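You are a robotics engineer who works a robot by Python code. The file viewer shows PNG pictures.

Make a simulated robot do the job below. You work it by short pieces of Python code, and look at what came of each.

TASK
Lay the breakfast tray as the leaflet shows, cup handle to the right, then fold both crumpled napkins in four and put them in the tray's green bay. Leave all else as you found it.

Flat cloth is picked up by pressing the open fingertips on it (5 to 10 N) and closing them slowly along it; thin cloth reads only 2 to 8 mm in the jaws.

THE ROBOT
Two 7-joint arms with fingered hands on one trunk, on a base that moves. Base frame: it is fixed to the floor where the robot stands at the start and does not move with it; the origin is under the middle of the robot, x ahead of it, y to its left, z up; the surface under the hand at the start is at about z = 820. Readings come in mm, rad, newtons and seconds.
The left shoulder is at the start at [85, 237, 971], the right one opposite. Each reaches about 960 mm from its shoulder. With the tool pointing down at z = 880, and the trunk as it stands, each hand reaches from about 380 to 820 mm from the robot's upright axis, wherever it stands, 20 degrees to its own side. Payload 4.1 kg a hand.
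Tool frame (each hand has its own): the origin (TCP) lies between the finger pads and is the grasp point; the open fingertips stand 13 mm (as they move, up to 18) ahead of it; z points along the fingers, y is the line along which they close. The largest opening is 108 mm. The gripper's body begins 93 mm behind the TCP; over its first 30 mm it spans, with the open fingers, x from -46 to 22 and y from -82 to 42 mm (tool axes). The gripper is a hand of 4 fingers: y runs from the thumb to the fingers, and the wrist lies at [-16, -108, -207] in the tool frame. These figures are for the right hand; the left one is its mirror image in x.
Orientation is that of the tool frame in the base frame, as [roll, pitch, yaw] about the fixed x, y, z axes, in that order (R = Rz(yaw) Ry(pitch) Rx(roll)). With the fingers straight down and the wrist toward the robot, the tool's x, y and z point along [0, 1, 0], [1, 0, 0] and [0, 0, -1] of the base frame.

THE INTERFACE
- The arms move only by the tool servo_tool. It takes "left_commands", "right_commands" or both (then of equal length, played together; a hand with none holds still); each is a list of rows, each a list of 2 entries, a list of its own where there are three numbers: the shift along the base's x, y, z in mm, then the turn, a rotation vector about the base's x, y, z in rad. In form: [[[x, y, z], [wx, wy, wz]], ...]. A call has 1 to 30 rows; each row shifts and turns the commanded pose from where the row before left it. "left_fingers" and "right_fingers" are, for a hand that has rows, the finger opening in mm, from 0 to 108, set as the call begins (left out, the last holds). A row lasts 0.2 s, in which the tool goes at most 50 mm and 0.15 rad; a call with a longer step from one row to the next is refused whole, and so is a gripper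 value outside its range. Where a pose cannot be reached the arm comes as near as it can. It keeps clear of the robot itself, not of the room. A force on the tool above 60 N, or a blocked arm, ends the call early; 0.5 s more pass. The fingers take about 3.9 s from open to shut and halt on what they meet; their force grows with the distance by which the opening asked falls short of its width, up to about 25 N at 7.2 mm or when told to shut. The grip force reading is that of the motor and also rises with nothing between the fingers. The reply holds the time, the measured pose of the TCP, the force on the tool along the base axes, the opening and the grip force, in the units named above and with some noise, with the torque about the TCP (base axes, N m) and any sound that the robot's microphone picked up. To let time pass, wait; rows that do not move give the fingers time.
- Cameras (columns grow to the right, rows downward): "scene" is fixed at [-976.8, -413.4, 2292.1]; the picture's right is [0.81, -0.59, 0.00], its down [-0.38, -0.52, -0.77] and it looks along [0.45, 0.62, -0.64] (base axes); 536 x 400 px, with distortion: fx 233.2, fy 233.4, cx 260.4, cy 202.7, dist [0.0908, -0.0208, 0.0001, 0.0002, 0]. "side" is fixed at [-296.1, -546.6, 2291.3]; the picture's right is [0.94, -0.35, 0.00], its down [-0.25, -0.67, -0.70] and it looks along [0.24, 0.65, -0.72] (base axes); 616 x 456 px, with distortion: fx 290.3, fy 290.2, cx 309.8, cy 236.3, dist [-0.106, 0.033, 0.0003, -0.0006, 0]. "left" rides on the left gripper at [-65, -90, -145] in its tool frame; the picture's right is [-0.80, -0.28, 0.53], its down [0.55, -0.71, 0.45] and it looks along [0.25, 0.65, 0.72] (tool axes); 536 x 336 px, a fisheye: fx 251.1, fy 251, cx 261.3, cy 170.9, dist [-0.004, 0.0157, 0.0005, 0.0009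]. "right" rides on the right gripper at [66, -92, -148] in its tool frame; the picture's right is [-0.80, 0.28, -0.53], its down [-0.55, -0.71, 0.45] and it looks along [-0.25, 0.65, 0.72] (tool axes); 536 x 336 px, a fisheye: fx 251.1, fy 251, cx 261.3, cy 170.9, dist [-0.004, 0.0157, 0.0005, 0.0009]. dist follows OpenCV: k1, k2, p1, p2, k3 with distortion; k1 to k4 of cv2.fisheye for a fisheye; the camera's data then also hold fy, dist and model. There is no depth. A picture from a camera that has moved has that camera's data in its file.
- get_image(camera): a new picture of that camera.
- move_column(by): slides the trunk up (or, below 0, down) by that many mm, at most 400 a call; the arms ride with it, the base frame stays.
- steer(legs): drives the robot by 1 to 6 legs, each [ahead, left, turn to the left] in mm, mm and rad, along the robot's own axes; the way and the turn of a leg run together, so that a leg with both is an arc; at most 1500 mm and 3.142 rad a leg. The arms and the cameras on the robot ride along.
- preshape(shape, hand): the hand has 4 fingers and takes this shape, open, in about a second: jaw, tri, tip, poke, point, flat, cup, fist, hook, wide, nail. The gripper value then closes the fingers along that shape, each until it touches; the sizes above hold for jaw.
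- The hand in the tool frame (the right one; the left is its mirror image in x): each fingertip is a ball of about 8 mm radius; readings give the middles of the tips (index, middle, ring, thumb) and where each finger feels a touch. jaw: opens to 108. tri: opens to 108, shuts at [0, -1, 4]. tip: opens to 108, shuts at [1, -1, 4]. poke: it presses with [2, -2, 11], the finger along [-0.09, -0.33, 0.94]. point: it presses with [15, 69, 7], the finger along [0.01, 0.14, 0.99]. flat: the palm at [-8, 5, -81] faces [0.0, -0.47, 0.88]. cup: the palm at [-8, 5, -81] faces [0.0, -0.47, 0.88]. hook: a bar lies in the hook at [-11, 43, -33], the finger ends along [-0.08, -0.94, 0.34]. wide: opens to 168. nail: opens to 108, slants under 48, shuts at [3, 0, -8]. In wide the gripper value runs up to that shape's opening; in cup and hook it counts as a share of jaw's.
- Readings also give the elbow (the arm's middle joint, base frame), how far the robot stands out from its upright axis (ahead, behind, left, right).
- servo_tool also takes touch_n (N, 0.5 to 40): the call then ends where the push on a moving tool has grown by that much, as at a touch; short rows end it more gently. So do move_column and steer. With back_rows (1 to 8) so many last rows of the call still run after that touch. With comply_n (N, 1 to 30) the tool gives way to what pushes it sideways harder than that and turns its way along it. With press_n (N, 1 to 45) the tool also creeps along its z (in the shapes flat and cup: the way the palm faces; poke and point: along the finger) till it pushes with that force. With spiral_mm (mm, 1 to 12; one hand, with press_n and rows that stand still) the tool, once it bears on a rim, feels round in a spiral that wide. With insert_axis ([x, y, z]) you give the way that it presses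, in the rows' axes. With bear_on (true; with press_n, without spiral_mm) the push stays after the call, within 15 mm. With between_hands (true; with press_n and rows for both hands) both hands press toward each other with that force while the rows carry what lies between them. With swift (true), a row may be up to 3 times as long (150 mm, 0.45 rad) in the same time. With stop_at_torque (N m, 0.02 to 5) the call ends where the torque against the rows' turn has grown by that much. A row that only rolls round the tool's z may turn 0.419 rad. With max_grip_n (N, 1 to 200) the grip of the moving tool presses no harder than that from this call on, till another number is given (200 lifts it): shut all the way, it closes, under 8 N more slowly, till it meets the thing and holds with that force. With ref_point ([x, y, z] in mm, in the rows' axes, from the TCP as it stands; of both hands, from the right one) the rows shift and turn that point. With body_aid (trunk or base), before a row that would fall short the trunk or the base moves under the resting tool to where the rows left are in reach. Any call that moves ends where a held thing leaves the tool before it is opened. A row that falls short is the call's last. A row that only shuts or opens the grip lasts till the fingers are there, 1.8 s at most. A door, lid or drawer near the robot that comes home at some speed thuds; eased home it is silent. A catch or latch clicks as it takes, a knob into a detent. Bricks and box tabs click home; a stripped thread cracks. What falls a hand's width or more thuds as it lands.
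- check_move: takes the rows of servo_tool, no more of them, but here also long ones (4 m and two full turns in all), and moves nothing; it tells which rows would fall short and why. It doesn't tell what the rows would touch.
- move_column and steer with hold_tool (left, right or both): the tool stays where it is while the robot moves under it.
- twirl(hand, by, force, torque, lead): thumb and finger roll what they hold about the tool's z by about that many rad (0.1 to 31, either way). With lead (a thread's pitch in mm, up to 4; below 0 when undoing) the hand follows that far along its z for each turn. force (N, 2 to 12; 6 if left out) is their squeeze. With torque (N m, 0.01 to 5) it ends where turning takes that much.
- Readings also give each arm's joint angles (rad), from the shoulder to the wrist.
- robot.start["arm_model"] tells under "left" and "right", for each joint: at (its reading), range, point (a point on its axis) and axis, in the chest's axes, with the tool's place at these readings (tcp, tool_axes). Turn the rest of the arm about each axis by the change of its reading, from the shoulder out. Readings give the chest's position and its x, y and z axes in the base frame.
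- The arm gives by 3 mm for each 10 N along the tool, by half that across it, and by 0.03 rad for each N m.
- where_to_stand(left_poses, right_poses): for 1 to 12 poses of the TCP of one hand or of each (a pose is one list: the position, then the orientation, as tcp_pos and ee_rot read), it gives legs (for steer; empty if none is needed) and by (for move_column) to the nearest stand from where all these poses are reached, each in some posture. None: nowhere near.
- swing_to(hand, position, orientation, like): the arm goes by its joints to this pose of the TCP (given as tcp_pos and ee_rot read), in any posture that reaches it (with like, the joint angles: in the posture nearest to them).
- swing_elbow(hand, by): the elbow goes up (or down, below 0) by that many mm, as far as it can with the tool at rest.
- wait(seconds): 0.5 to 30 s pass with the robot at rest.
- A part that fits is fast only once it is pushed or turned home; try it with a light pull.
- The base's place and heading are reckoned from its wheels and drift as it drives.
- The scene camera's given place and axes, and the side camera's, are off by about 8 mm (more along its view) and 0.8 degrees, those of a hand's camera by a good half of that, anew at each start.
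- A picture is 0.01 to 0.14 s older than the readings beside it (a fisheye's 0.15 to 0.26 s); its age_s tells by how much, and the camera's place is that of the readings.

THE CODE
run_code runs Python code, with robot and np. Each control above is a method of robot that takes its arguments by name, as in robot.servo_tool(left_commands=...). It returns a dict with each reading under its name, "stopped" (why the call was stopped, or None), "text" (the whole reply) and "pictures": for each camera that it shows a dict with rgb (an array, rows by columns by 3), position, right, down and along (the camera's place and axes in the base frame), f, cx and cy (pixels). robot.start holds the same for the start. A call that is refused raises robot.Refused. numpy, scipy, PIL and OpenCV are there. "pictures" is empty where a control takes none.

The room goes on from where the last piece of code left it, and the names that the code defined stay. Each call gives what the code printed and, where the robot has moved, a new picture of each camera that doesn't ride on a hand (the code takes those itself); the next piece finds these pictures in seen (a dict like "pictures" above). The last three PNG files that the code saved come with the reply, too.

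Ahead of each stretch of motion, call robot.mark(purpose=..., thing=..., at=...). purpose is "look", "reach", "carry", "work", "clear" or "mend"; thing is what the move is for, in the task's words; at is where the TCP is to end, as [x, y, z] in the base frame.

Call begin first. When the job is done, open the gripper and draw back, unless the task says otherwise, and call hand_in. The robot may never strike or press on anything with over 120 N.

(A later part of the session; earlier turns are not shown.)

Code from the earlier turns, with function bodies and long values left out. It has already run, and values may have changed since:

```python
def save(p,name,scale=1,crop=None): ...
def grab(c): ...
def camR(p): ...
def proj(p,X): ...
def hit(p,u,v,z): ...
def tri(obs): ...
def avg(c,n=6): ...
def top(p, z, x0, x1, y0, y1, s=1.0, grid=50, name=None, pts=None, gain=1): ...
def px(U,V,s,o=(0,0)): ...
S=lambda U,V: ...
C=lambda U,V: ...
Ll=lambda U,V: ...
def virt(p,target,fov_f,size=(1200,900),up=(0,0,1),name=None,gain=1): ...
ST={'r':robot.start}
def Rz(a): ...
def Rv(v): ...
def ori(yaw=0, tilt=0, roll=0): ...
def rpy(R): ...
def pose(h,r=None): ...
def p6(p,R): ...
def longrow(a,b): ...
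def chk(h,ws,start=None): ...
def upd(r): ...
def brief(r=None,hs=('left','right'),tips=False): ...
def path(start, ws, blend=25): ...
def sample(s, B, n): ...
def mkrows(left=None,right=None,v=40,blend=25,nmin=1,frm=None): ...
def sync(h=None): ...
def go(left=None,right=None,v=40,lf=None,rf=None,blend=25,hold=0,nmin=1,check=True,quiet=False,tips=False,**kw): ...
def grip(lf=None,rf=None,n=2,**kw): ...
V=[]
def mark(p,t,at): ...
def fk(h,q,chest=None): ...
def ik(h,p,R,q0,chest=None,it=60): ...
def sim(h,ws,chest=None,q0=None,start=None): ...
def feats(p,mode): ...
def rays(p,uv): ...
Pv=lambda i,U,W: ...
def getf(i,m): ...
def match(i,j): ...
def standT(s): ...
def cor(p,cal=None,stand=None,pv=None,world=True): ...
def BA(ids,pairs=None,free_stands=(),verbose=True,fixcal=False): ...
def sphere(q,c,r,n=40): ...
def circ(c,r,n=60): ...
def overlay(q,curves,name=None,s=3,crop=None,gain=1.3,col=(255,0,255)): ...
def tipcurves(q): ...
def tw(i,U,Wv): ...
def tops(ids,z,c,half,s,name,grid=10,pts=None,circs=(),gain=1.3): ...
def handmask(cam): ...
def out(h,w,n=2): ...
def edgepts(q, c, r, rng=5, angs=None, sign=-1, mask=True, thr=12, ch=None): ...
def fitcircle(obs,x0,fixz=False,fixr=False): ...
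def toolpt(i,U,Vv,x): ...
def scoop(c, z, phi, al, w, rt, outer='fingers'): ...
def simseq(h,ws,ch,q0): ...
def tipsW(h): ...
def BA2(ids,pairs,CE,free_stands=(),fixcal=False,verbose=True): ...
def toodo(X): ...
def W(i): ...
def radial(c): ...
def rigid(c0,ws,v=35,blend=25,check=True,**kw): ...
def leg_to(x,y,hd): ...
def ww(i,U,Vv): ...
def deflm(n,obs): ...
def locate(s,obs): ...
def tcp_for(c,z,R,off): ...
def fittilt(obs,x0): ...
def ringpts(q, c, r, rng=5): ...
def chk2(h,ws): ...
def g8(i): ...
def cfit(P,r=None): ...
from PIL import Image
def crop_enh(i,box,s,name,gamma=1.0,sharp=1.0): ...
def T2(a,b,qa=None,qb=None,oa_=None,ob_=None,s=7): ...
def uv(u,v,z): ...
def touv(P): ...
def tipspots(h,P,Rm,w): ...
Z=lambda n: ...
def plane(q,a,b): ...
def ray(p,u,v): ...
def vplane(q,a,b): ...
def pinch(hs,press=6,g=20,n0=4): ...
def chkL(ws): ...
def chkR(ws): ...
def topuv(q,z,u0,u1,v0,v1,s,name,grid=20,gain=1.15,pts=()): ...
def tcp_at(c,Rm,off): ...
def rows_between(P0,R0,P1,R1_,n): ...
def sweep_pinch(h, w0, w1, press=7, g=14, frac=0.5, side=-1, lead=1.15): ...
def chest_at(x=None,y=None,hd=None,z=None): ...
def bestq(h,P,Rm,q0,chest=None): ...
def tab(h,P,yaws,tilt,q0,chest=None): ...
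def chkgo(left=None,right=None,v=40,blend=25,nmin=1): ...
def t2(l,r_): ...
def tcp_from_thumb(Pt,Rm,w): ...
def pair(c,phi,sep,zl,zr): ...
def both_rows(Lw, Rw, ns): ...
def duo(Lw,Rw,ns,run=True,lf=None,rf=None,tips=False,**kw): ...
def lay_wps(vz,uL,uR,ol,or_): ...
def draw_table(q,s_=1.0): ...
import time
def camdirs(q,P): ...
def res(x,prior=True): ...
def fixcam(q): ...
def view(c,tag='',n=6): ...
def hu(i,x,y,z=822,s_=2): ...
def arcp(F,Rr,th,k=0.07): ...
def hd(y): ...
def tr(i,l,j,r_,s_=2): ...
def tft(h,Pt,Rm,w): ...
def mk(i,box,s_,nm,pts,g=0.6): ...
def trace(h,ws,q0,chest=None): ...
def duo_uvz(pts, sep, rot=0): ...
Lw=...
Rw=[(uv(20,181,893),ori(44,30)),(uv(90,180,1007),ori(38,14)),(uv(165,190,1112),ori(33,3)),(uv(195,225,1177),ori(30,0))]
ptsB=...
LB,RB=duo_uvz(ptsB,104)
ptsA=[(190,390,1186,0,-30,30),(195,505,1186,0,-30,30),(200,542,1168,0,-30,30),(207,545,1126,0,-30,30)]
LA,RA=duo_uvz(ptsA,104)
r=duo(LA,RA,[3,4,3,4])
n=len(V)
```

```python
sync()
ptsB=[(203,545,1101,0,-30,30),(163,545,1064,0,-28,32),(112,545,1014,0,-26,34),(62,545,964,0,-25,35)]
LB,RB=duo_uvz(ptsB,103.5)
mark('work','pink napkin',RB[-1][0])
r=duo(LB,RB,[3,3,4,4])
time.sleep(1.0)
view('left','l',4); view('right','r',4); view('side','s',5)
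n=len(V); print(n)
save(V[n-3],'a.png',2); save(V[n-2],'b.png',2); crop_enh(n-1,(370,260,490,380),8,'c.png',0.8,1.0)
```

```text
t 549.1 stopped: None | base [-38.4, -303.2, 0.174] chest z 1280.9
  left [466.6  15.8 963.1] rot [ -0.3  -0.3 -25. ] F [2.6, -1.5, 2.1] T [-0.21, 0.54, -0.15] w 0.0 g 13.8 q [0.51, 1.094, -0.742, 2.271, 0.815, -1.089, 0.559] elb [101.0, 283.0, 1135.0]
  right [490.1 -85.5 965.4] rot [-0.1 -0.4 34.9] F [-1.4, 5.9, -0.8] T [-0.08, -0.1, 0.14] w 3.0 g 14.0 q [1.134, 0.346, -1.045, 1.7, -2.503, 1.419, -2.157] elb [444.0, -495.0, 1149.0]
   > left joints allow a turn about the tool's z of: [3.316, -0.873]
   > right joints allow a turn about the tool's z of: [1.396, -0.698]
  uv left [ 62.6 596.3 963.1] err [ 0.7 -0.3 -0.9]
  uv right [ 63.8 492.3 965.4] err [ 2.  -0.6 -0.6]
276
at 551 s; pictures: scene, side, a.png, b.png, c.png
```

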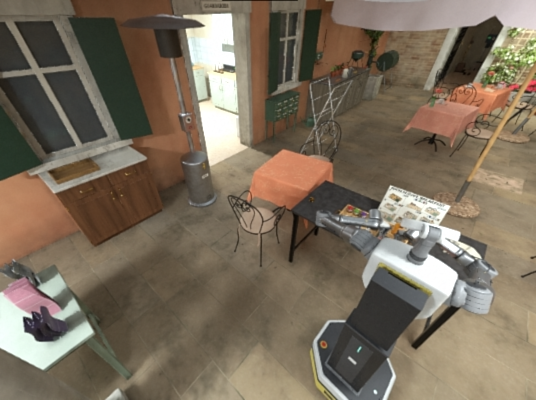

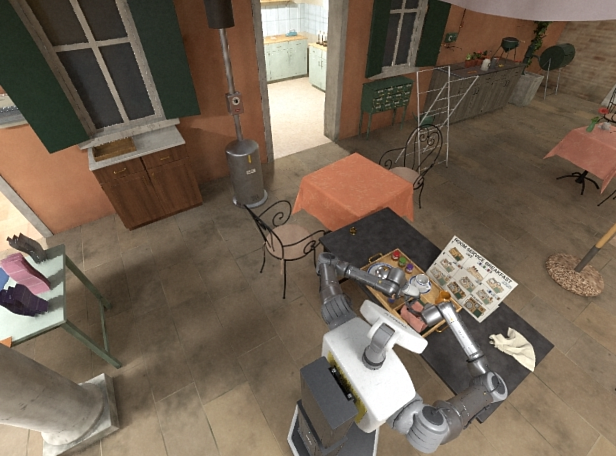

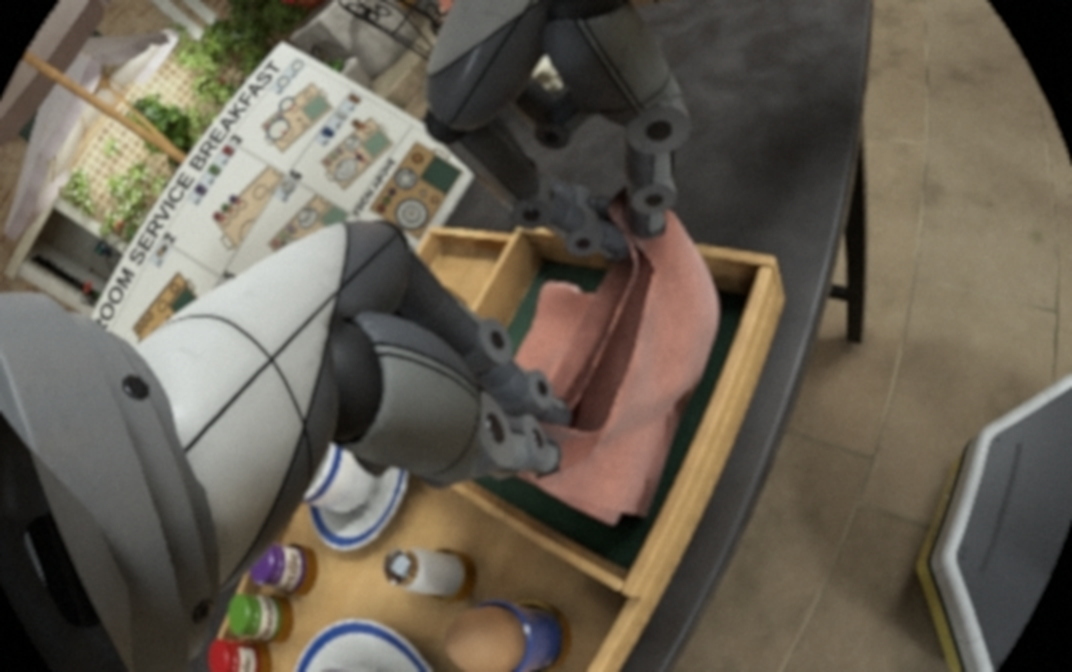

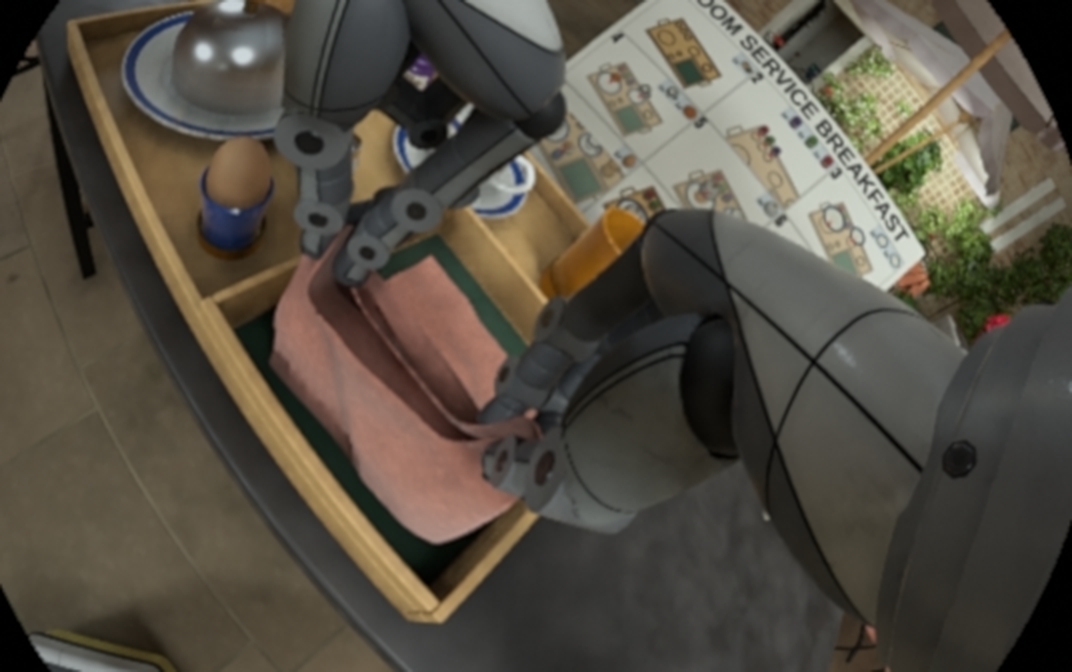

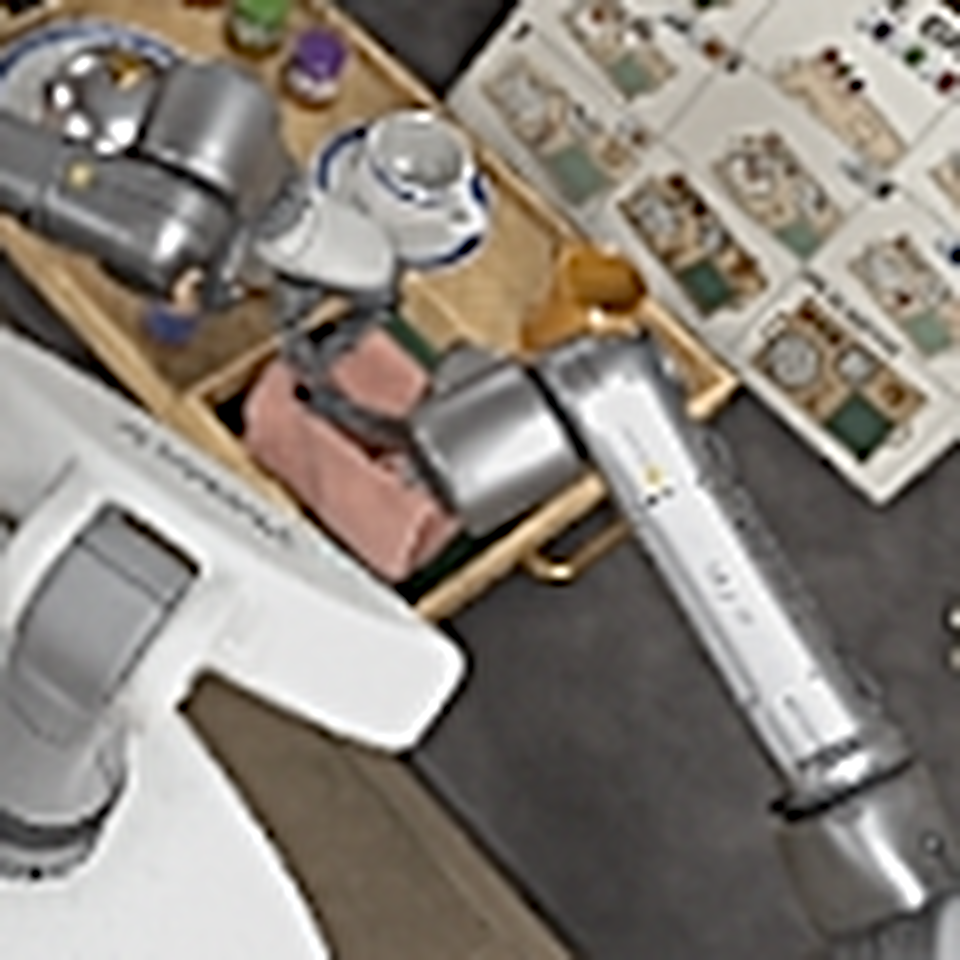

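```python
a_=topuv(V[273],832,10,270,420,670,3,None); b_=topuv(V[274],832,10,270,420,670,3,None)
Image.fromarray(np.hstack([a_,b_])).save('a.png')
print(hu(274,431,256,832),hu(274,508,358,832),hu(273,546,283,835))
```

```text
[207.8 621.  832. ] [203.9 522.6 832. ] [211.2 471.7 835. ]
at 551 s; pictures: a.png
```

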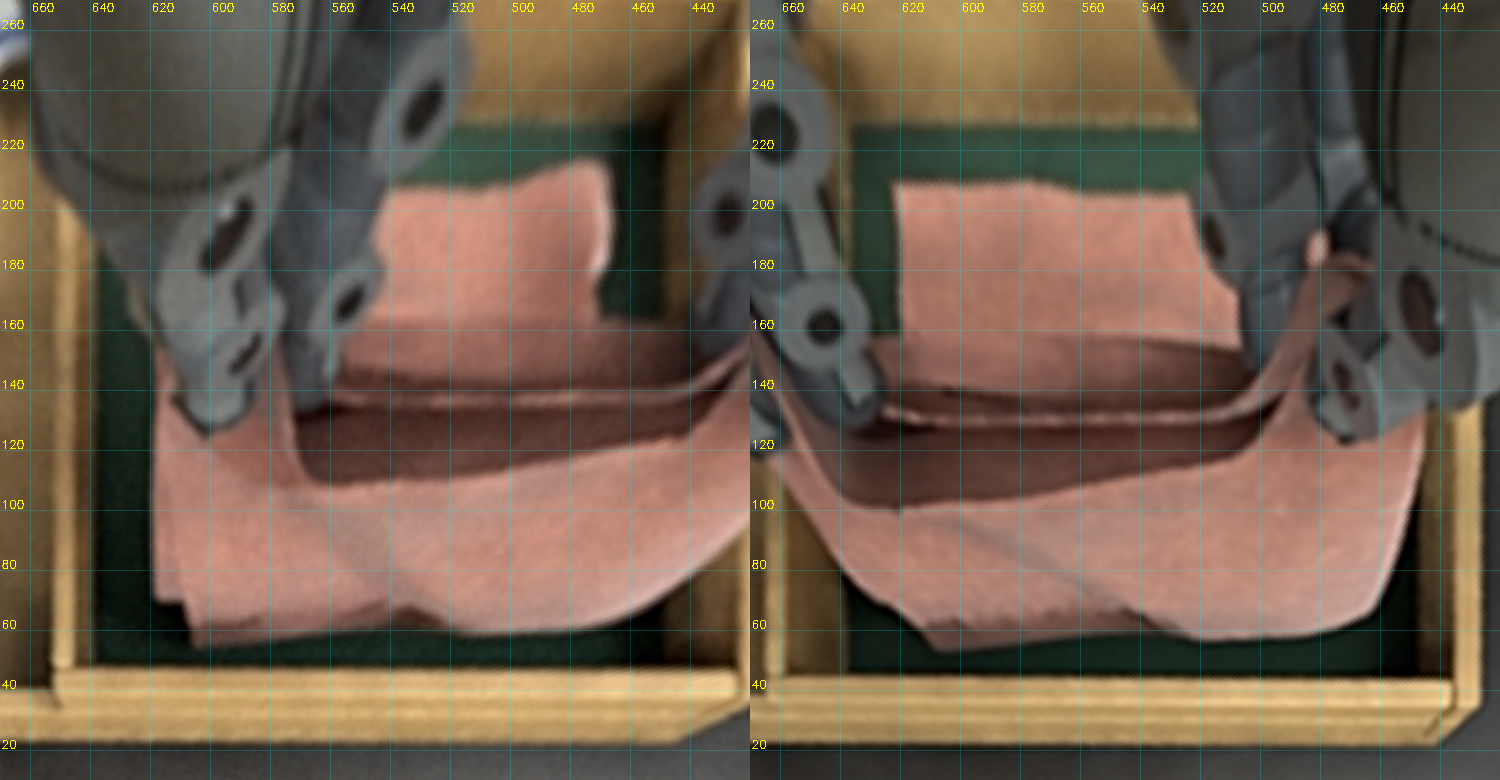

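```python
ptsC=[(112,545,944,0,-25,35),(153,545,911,-2,-25,35),(178,545,873,-4,-25,35),(187,545,849,-5,-25,35)]
LC,RC=duo_uvz(ptsC,103.5)
mark('work','pink napkin',RC[-1][0])
r=duo(LC,RC,[3,3,3,4],tips=True)
time.sleep(0.8)
view('left','l',4); view('right','r',4); view('side','s',5)
n=len(V); print(n)
save(V[n-3],'a.png',2); save(V[n-2],'b.png',2)
a_=topuv(V[n-3],836,10,270,420,670,3,None); b_=topuv(V[n-2],836,10,270,420,670,3,None)
Image.fromarray(np.hstack([a_,b_])).save('c.png')
```

```text
t 554.5 stopped: None | base [-38.4, -303.2, 0.174] chest z 1280.8
  left [589.1  42.1 849.9] rot [ -0.1   4.6 -25. ] F [1.7, -3.9, 5.1] T [0.05, 0.3, 0.02] w 0.0 g 14.3 q [0.686, 0.826, -0.888, 1.662, 0.909, -0.958, 0.257] elb [191.0, 219.0, 1094.0]
    tips [[-12.3, 3.8, 4.2], [10.8, 2.5, 5.9], [27.1, -3.7, -71.0], [-1.3, -7.5, 5.3]]
  right [611.5 -58.6 852.7] rot [-0.1  4.9 34.9] F [-1.7, 4.7, 2.5] T [-0.21, -0.32, -0.11] w 1.9 g 14.3 q [1.15, 0.178, -1.1, 0.963, -2.351, 0.991, -2.532] elb [429.0, -432.0, 1137.0]
    tips [[9.0, 7.1, 3.7], [-9.2, 6.9, 4.5], [-26.6, -4.3, -70.8], [1.4, -7.1, 1.2]]
   > left joints allow a turn about the tool's z of: [1.571, -0.524]
   > right joints allow a turn about the tool's z of: [0.873, -0.175]
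  uv left [187.9 595.6 849.9] err [ 1.1 -0.9  0.9]
  uv right [188.1 492.5 852.7] err [ 1.3 -0.5  1.7]
279
at 556 s; pictures: scene, side, a.png, b.png, c.png
```

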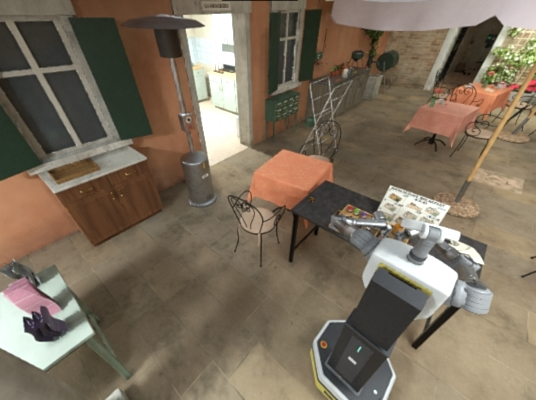

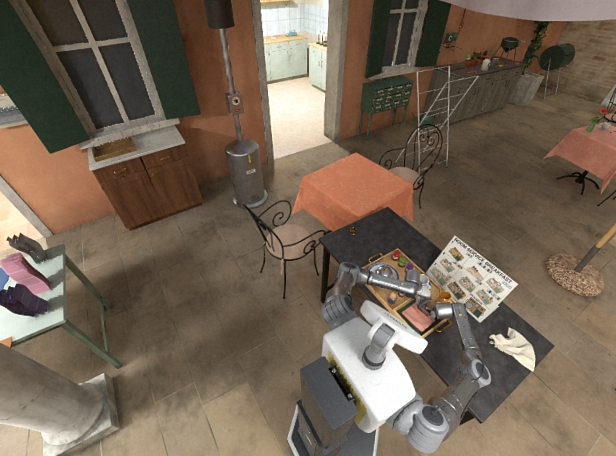

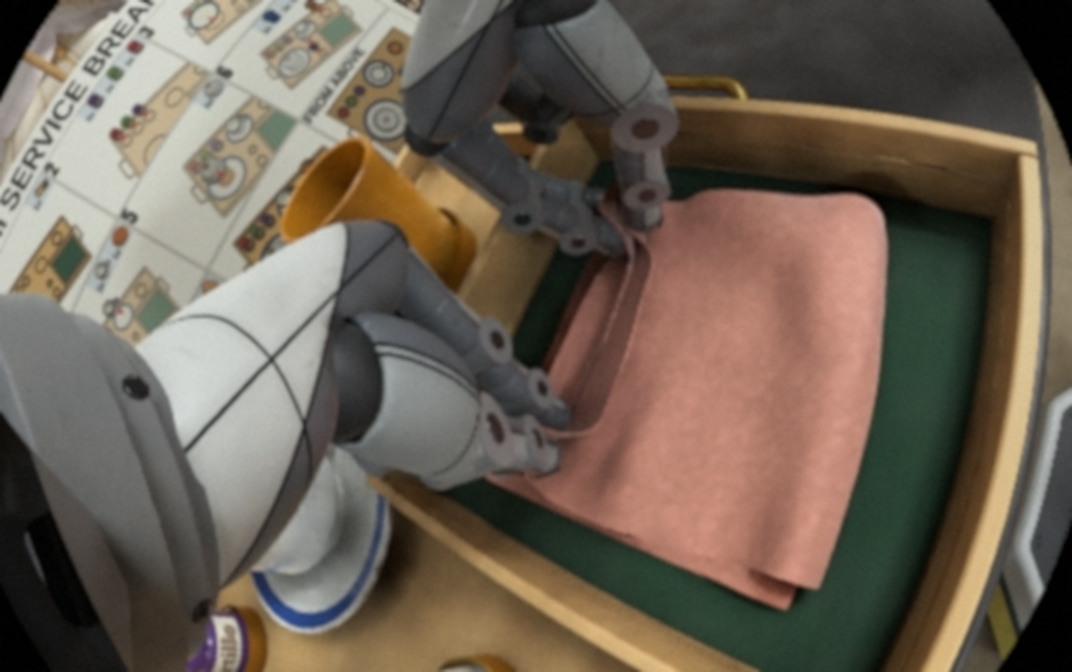

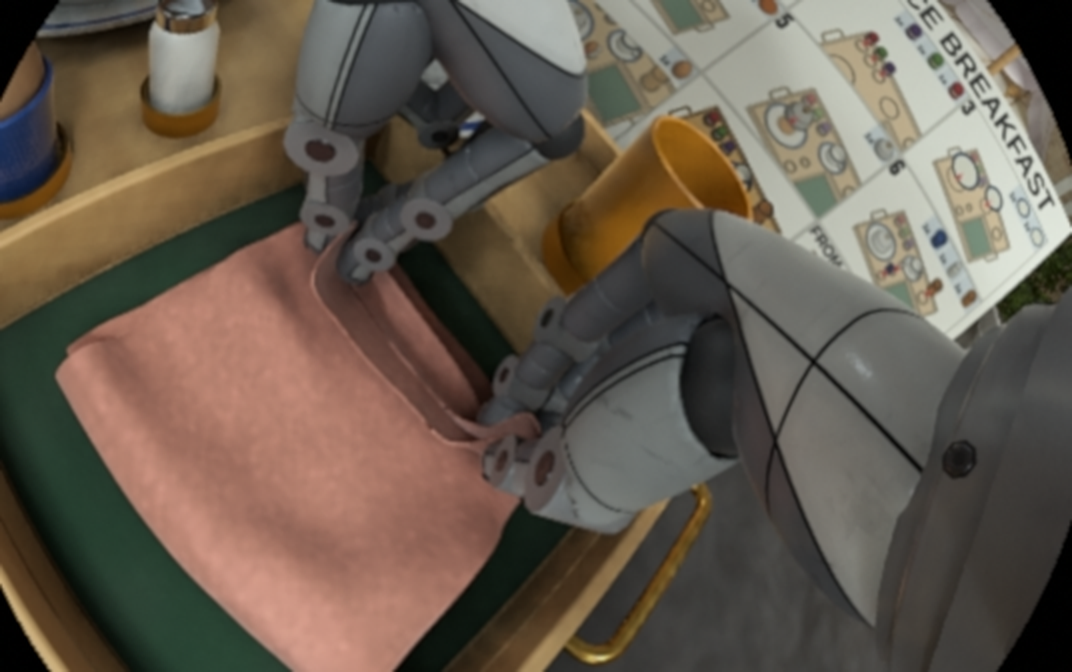

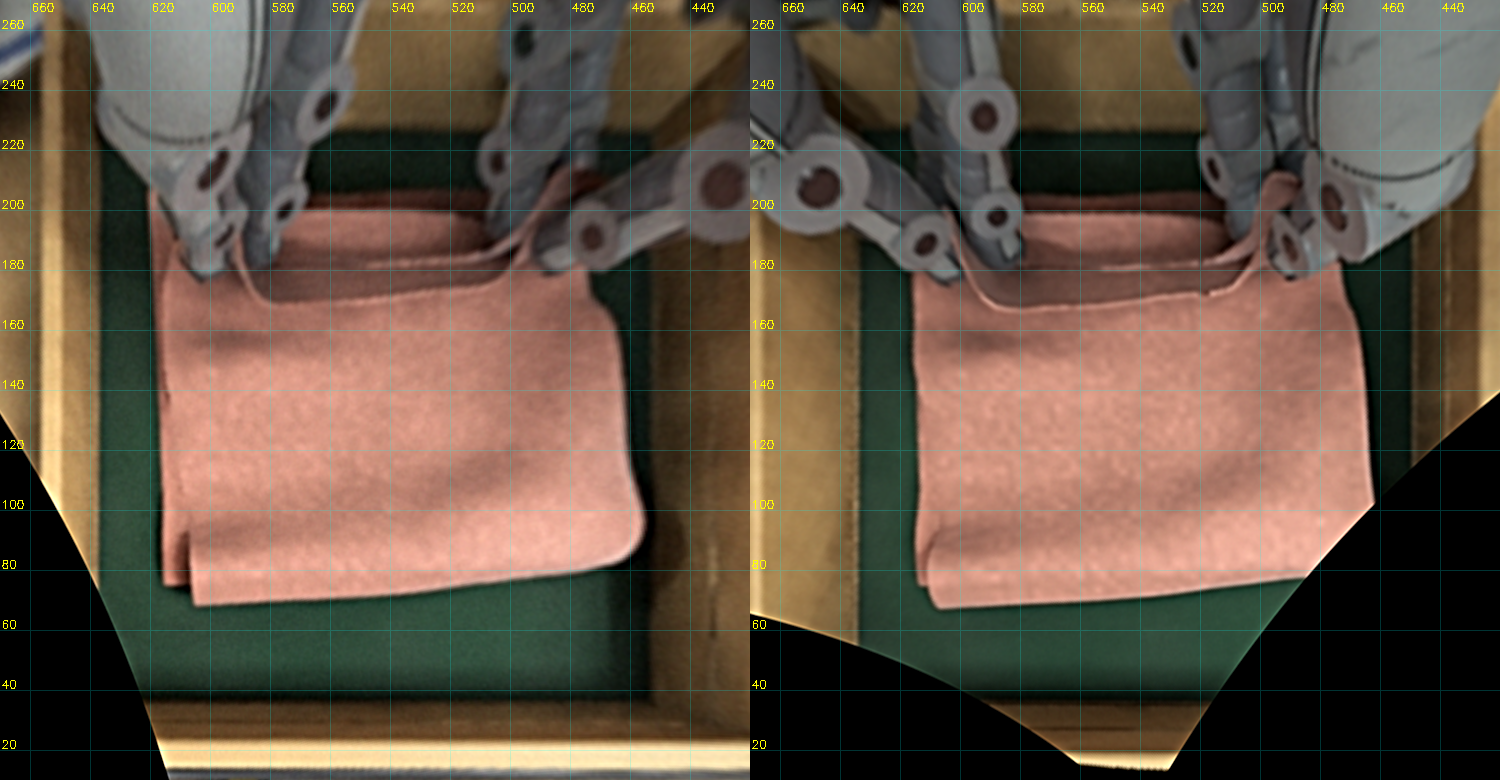

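```python
sync()
ptsD=[(190,544,851,-2,-25,35),(206,544,852,6,-25,35),(204,544,885,8,-25,35),(175,535,945,4,-25,35)]
LD,RD_=duo_uvz(ptsD,104)
mark('clear','pink napkin',RD_[-1][0])
r=duo(LD,RD_,[3,3,2,3],lf=16,rf=16,tips=True)
time.sleep(0.8)
view('left','l',4); view('right','r',4); view('side','s',8)
n=len(V); print(n)
save(V[n-3],'a.png',2); save(V[n-2],'b.png',2)
a_=topuv(V[n-3],836,10,270,420,670,3,None); b_=topuv(V[n-2],836,10,270,420,670,3,None)
Image.fromarray(np.hstack([a_,b_])).save('c.png')
```

```text
t 561.1 stopped: None | base [-38.4, -303.2, 0.176] chest z 1281.0
  left [577.2  31.3 941.8] rot [  0.4  -3.4 -24.8] F [0.1, 3.9, 0.7] T [-0.4, 0.13, -0.23] w 16.9 g 0.0 q [0.653, 0.935, -0.78, 1.913, 0.869, -0.983, 0.375] elb [165.0, 248.0, 1116.9]
    tips [[-8.7, 16.5, 4.9], [10.0, 16.6, 3.6], [27.1, -6.5, -60.8], [0.0, -15.9, 2.7]]
  right [600.9 -74.3 943.5] rot [ 0.1 -3.9 35.3] F [-1.7, 3.4, -0.7] T [-0.44, -0.21, -0.29] w 13.9 g 0.2 q [1.237, 0.37, -1.161, 1.354, -2.4, 1.061, -2.276] elb [457.0, -488.0, 1186.0]
    tips [[8.8, 15.5, 4.7], [-9.0, 16.5, 5.7], [-26.8, -8.4, -59.6], [0.0, -16.7, 4.2]]
   > left joints allow a turn about the tool's z of: [3.316, -0.873]
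   > right joints allow a turn about the tool's z of: [1.745, -0.349]
  uv left [173.9 587.7 941.8] err [-1.2  0.4 -3.2]
  uv right [174.4 479.4 943.5] err [ 0.2 -3.6 -3.5]
282
at 561 s; pictures: scene, side, a.png, b.png, c.png
```

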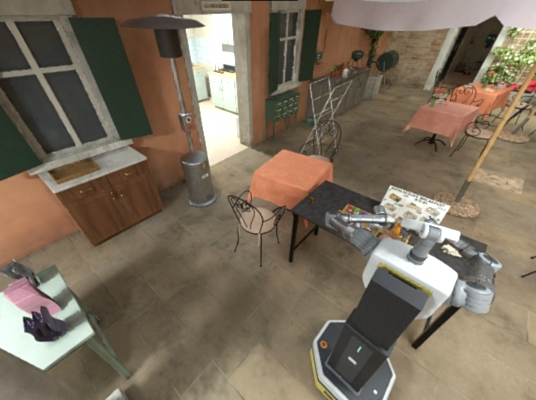

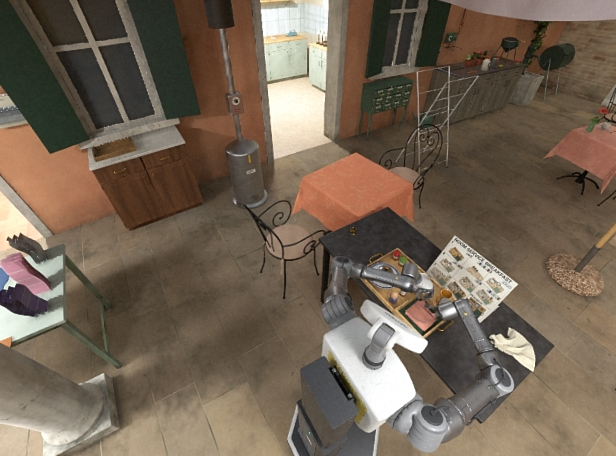

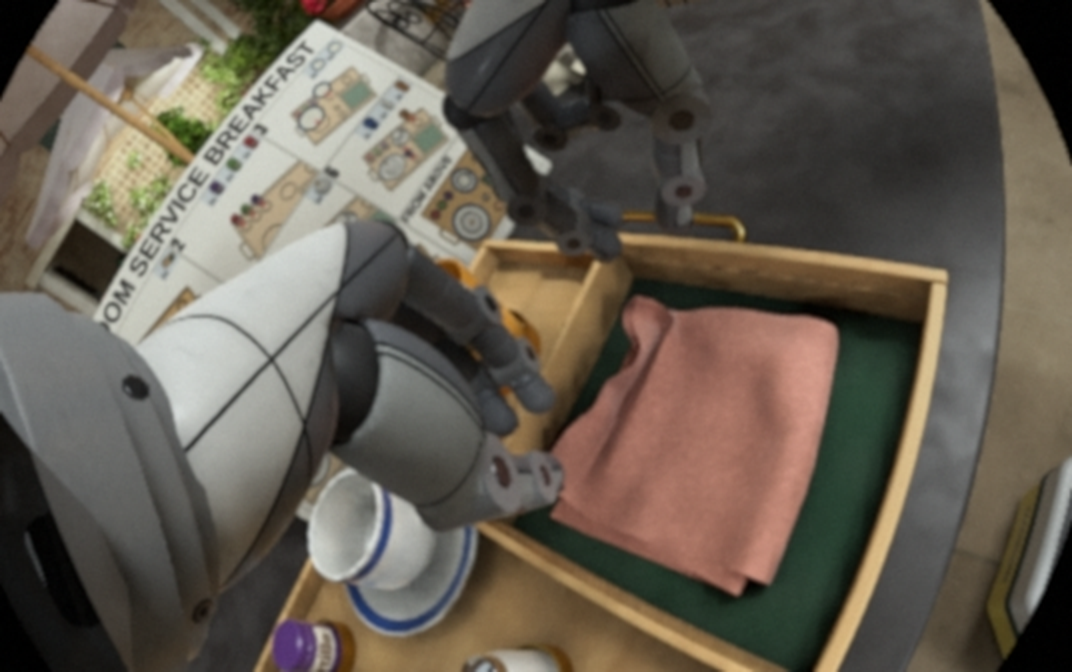

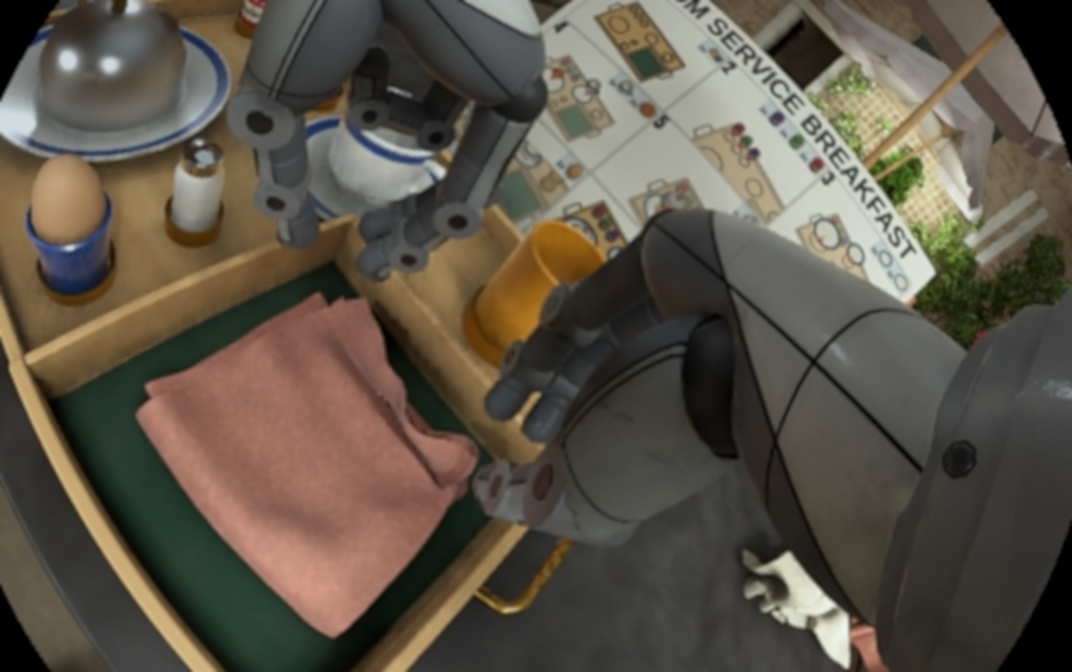

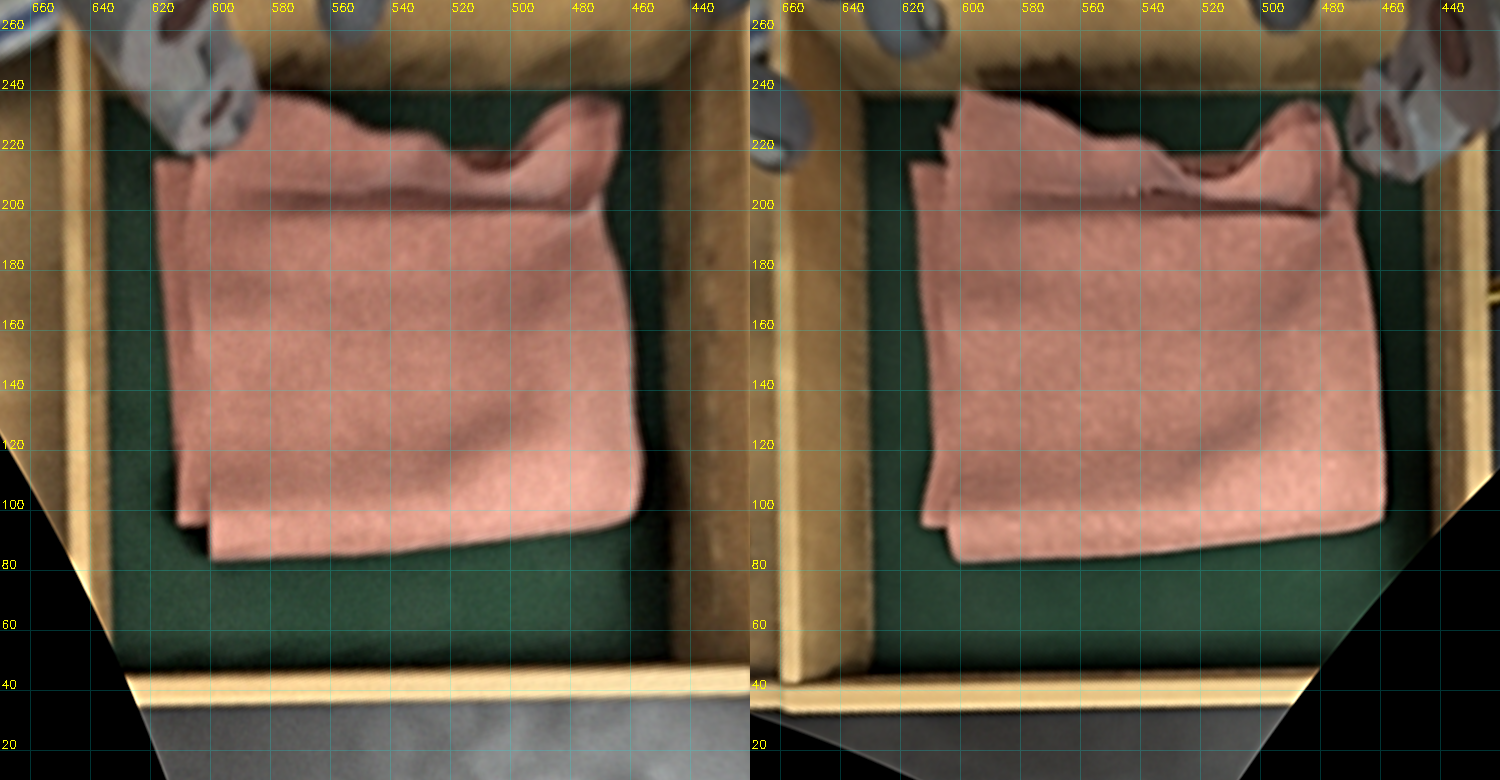

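```python
ss=[i for i in range(len(V)) if V[i]['cam']=='side']; print(ss[-12:])
def cr(i,box,s_): return np.asarray(Image.fromarray(np.asarray(V[i]['rgb'])).crop(box).resize(((box[2]-box[0])*s_,(box[3]-box[1])*s_),Image.BICUBIC))
box=(345,235,475,355)
A_=cr(270,box,6); B_=cr(281,box,6)
Image.fromarray(np.hstack([A_,B_])).save('a.png')
g1=A_.mean(2); g2=B_.mean(2)
Image.fromarray(np.clip(np.stack([g1,g2,g2],-1),0,255).astype(np.uint8)).save('b.png')
a_=topuv(V[274],867,-20,420,380,800,1.8,None); b_=topuv(V[280],867,-20,420,380,800,1.8,None)
Image.fromarray(np.hstack([a_,b_])).save('c.png')
```

```text
[237, 240, 243, 246, 251, 254, 257, 260, 270, 275, 278, 281]
at 561 s; pictures: a.png, b.png, c.png
```

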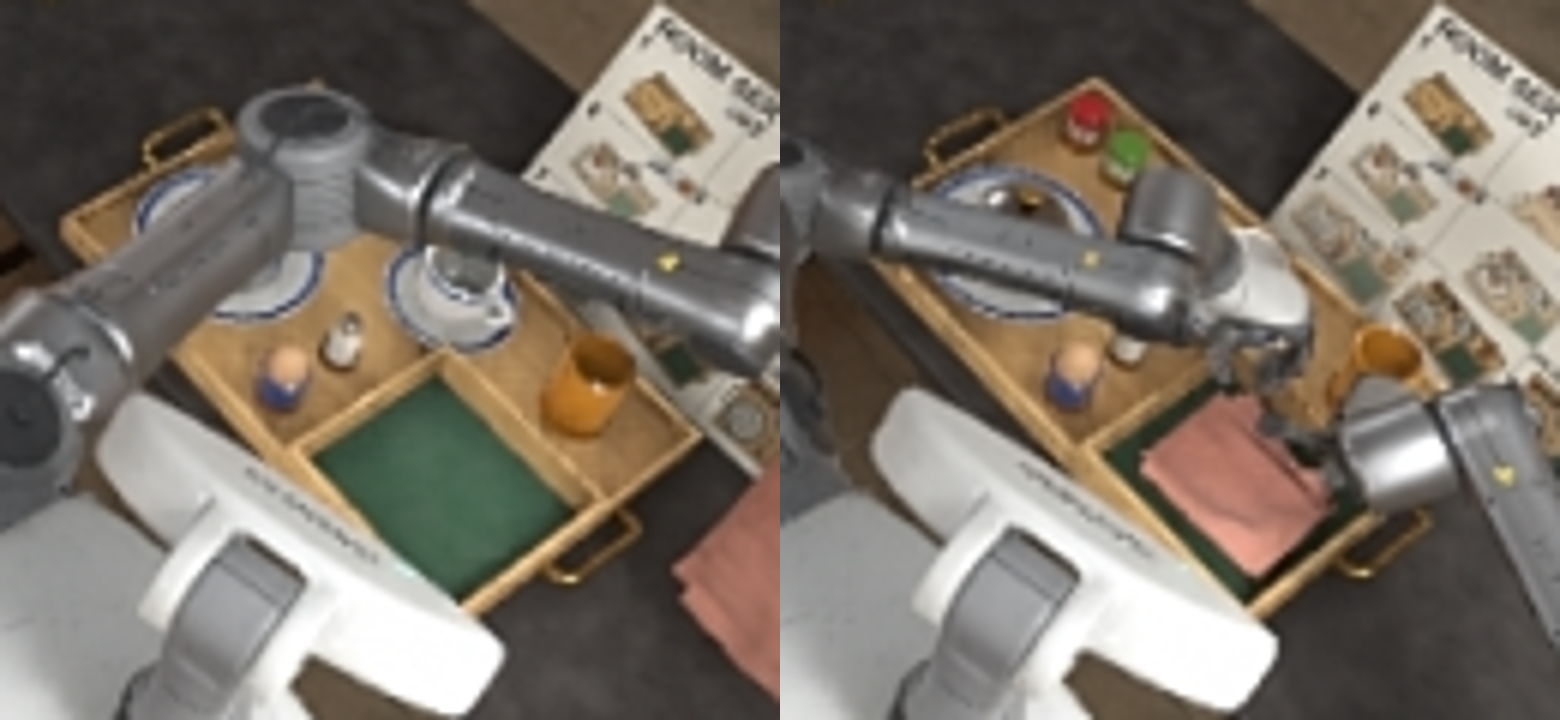

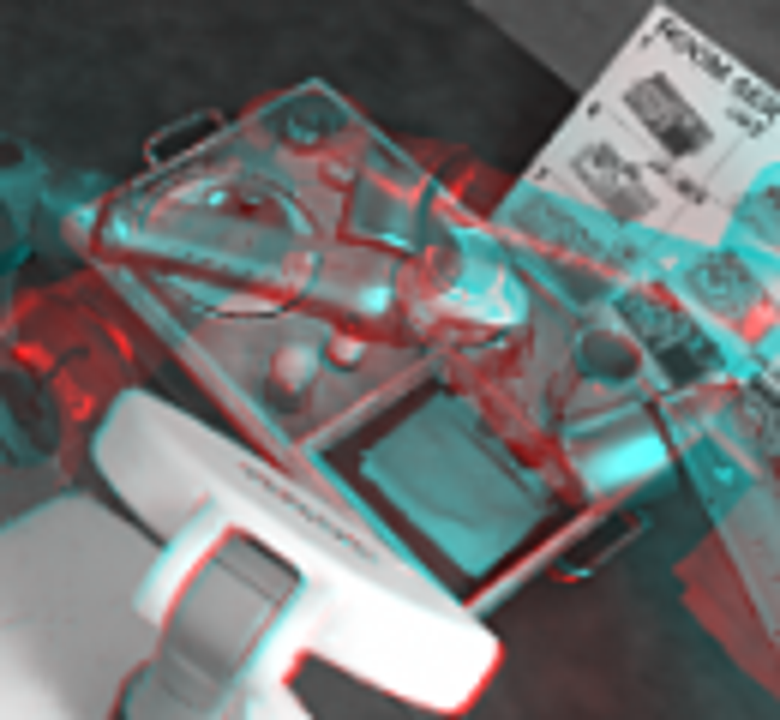

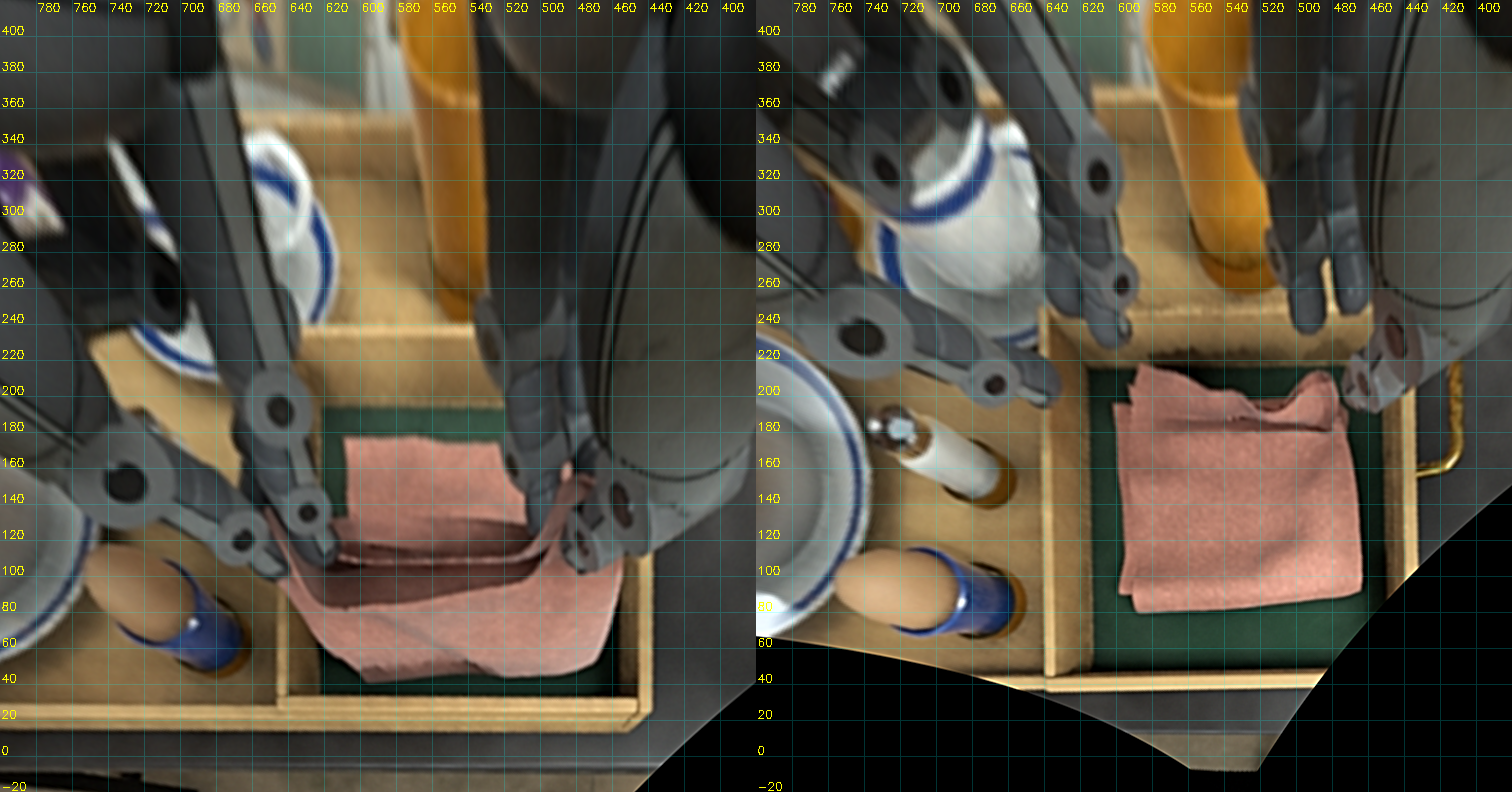

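```python
crop_enh(206,(170,80,320,200),7,'a.png',1.3,1.5)
crop_enh(272,(290,240,400,336),9,'b.png',1.3,1.5)
M=np.mean([np.asarray(V[i]['rgb'],float) for i in (243,257,260,275,278,281,219)],0)
im=Image.fromarray(M.astype(np.uint8)).crop((478,318,548,380)).resize((980,868),Image.LANCZOS); im.save('c.png')
```

```text
at 561 s; pictures: a.png, b.png, c.png
```

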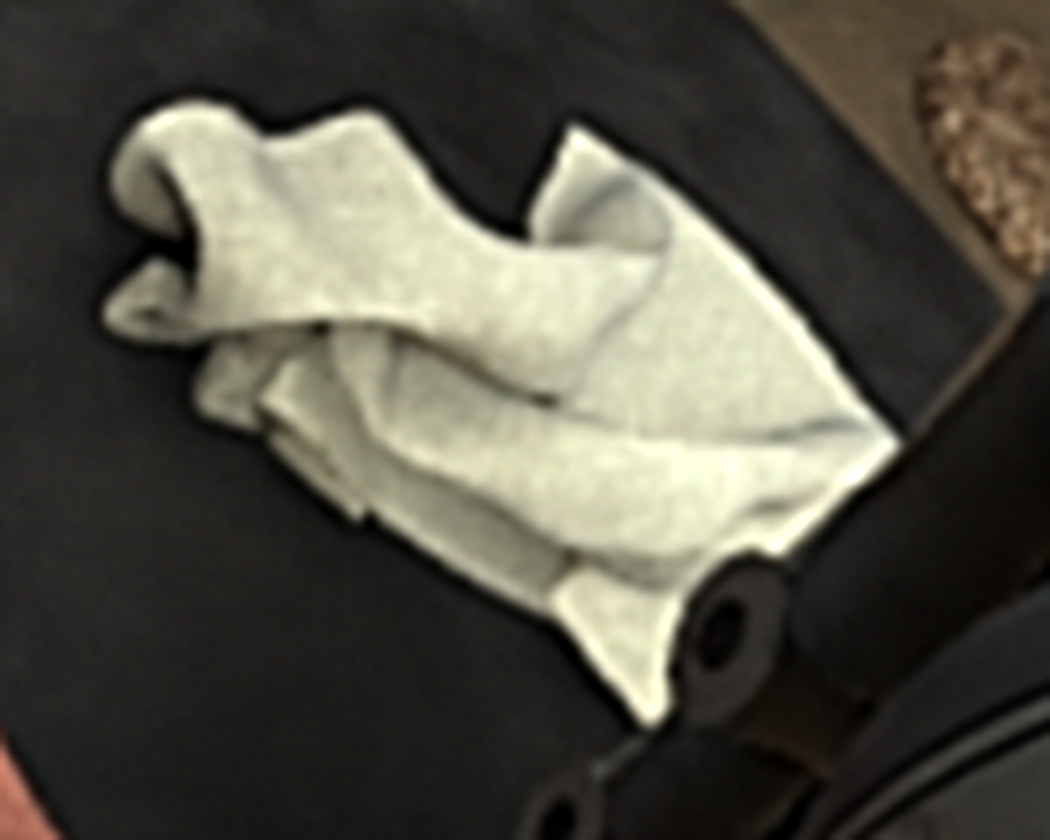

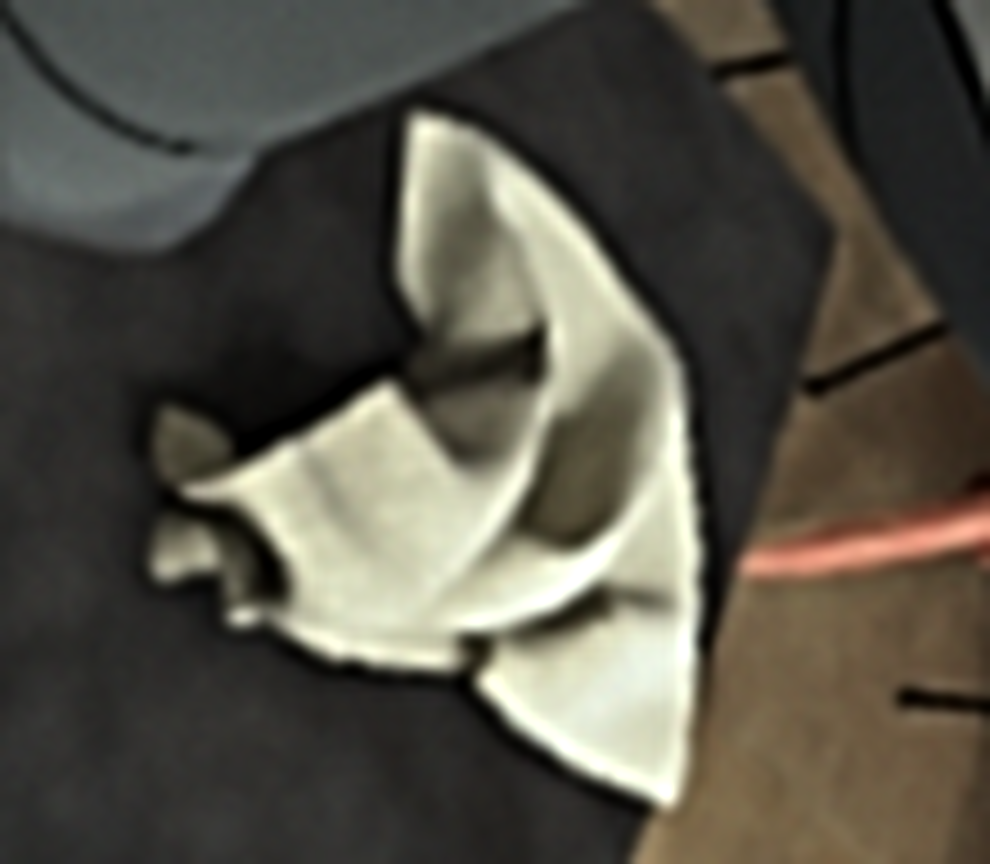

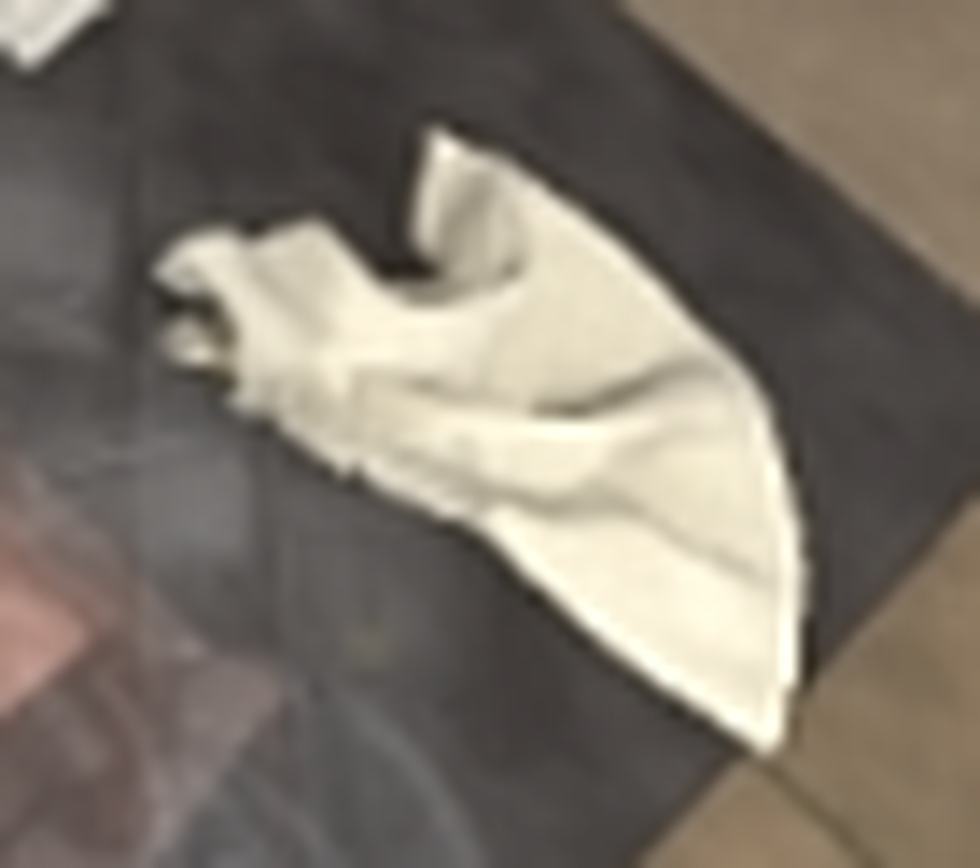

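```python
def cp(i,x,y,box,s_): return (V[i],box[0]+x/s_-.5,box[1]+y/s_-.5)
b6=(170,80);b7=(290,240)
for nm,o in (('K1',[cp(206,573,122,b6,7),cp(272,413,110,b7,9)]),('K2',[cp(272,672,806,b7,9),(V[189],666/2-.25,38/2-.25),(V[203],592/2-.25,606/2-.25),(V[190],627/2-.25,108/2-.25)]),('mid',[cp(206,900,443,b6,7),cp(272,678,355,b7,9)]),('K1side',[cp(206,530,222,b6,7),cp(272,398,275,b7,9)]),('K3?',[cp(206,375,110,b6,7),cp(272,392,380,b7,9)])):
    X,e=tri(o); print(nm,np.round(touv(X),1),e)
a_=topuv(V[206],826,320,640,-60,320,2.2,None,gain=0.95); b_=topuv(V[272],826,320,640,-60,320,2.2,None,gain=0.95)
Image.fromarray(np.hstack([a_,b_])).save('a.png')
```

```text
K1 [532.2 206.7 821.2] [array([-0.3,  0.2]), array([ 0.2, -0.1])]
K2 [413.7 -11.2 821.5] [array([ 0.7, -0.2]), array([-0.2, -0.8]), array([-0.9, -0.3]), array([-0.4,  0.9])]
mid [534.2  73.3 831.1] [array([ 0.1, -0. ]), array([-0.1,  0. ])]
K1side [484.6 185.  821.4] [array([-0.9,  0.5]), array([ 0.7, -0.4])]
K3? [415.8 210.3 869.8] [array([ 0.1, -0. ]), array([-0.,  0.])]
at 561 s; pictures: a.png
```

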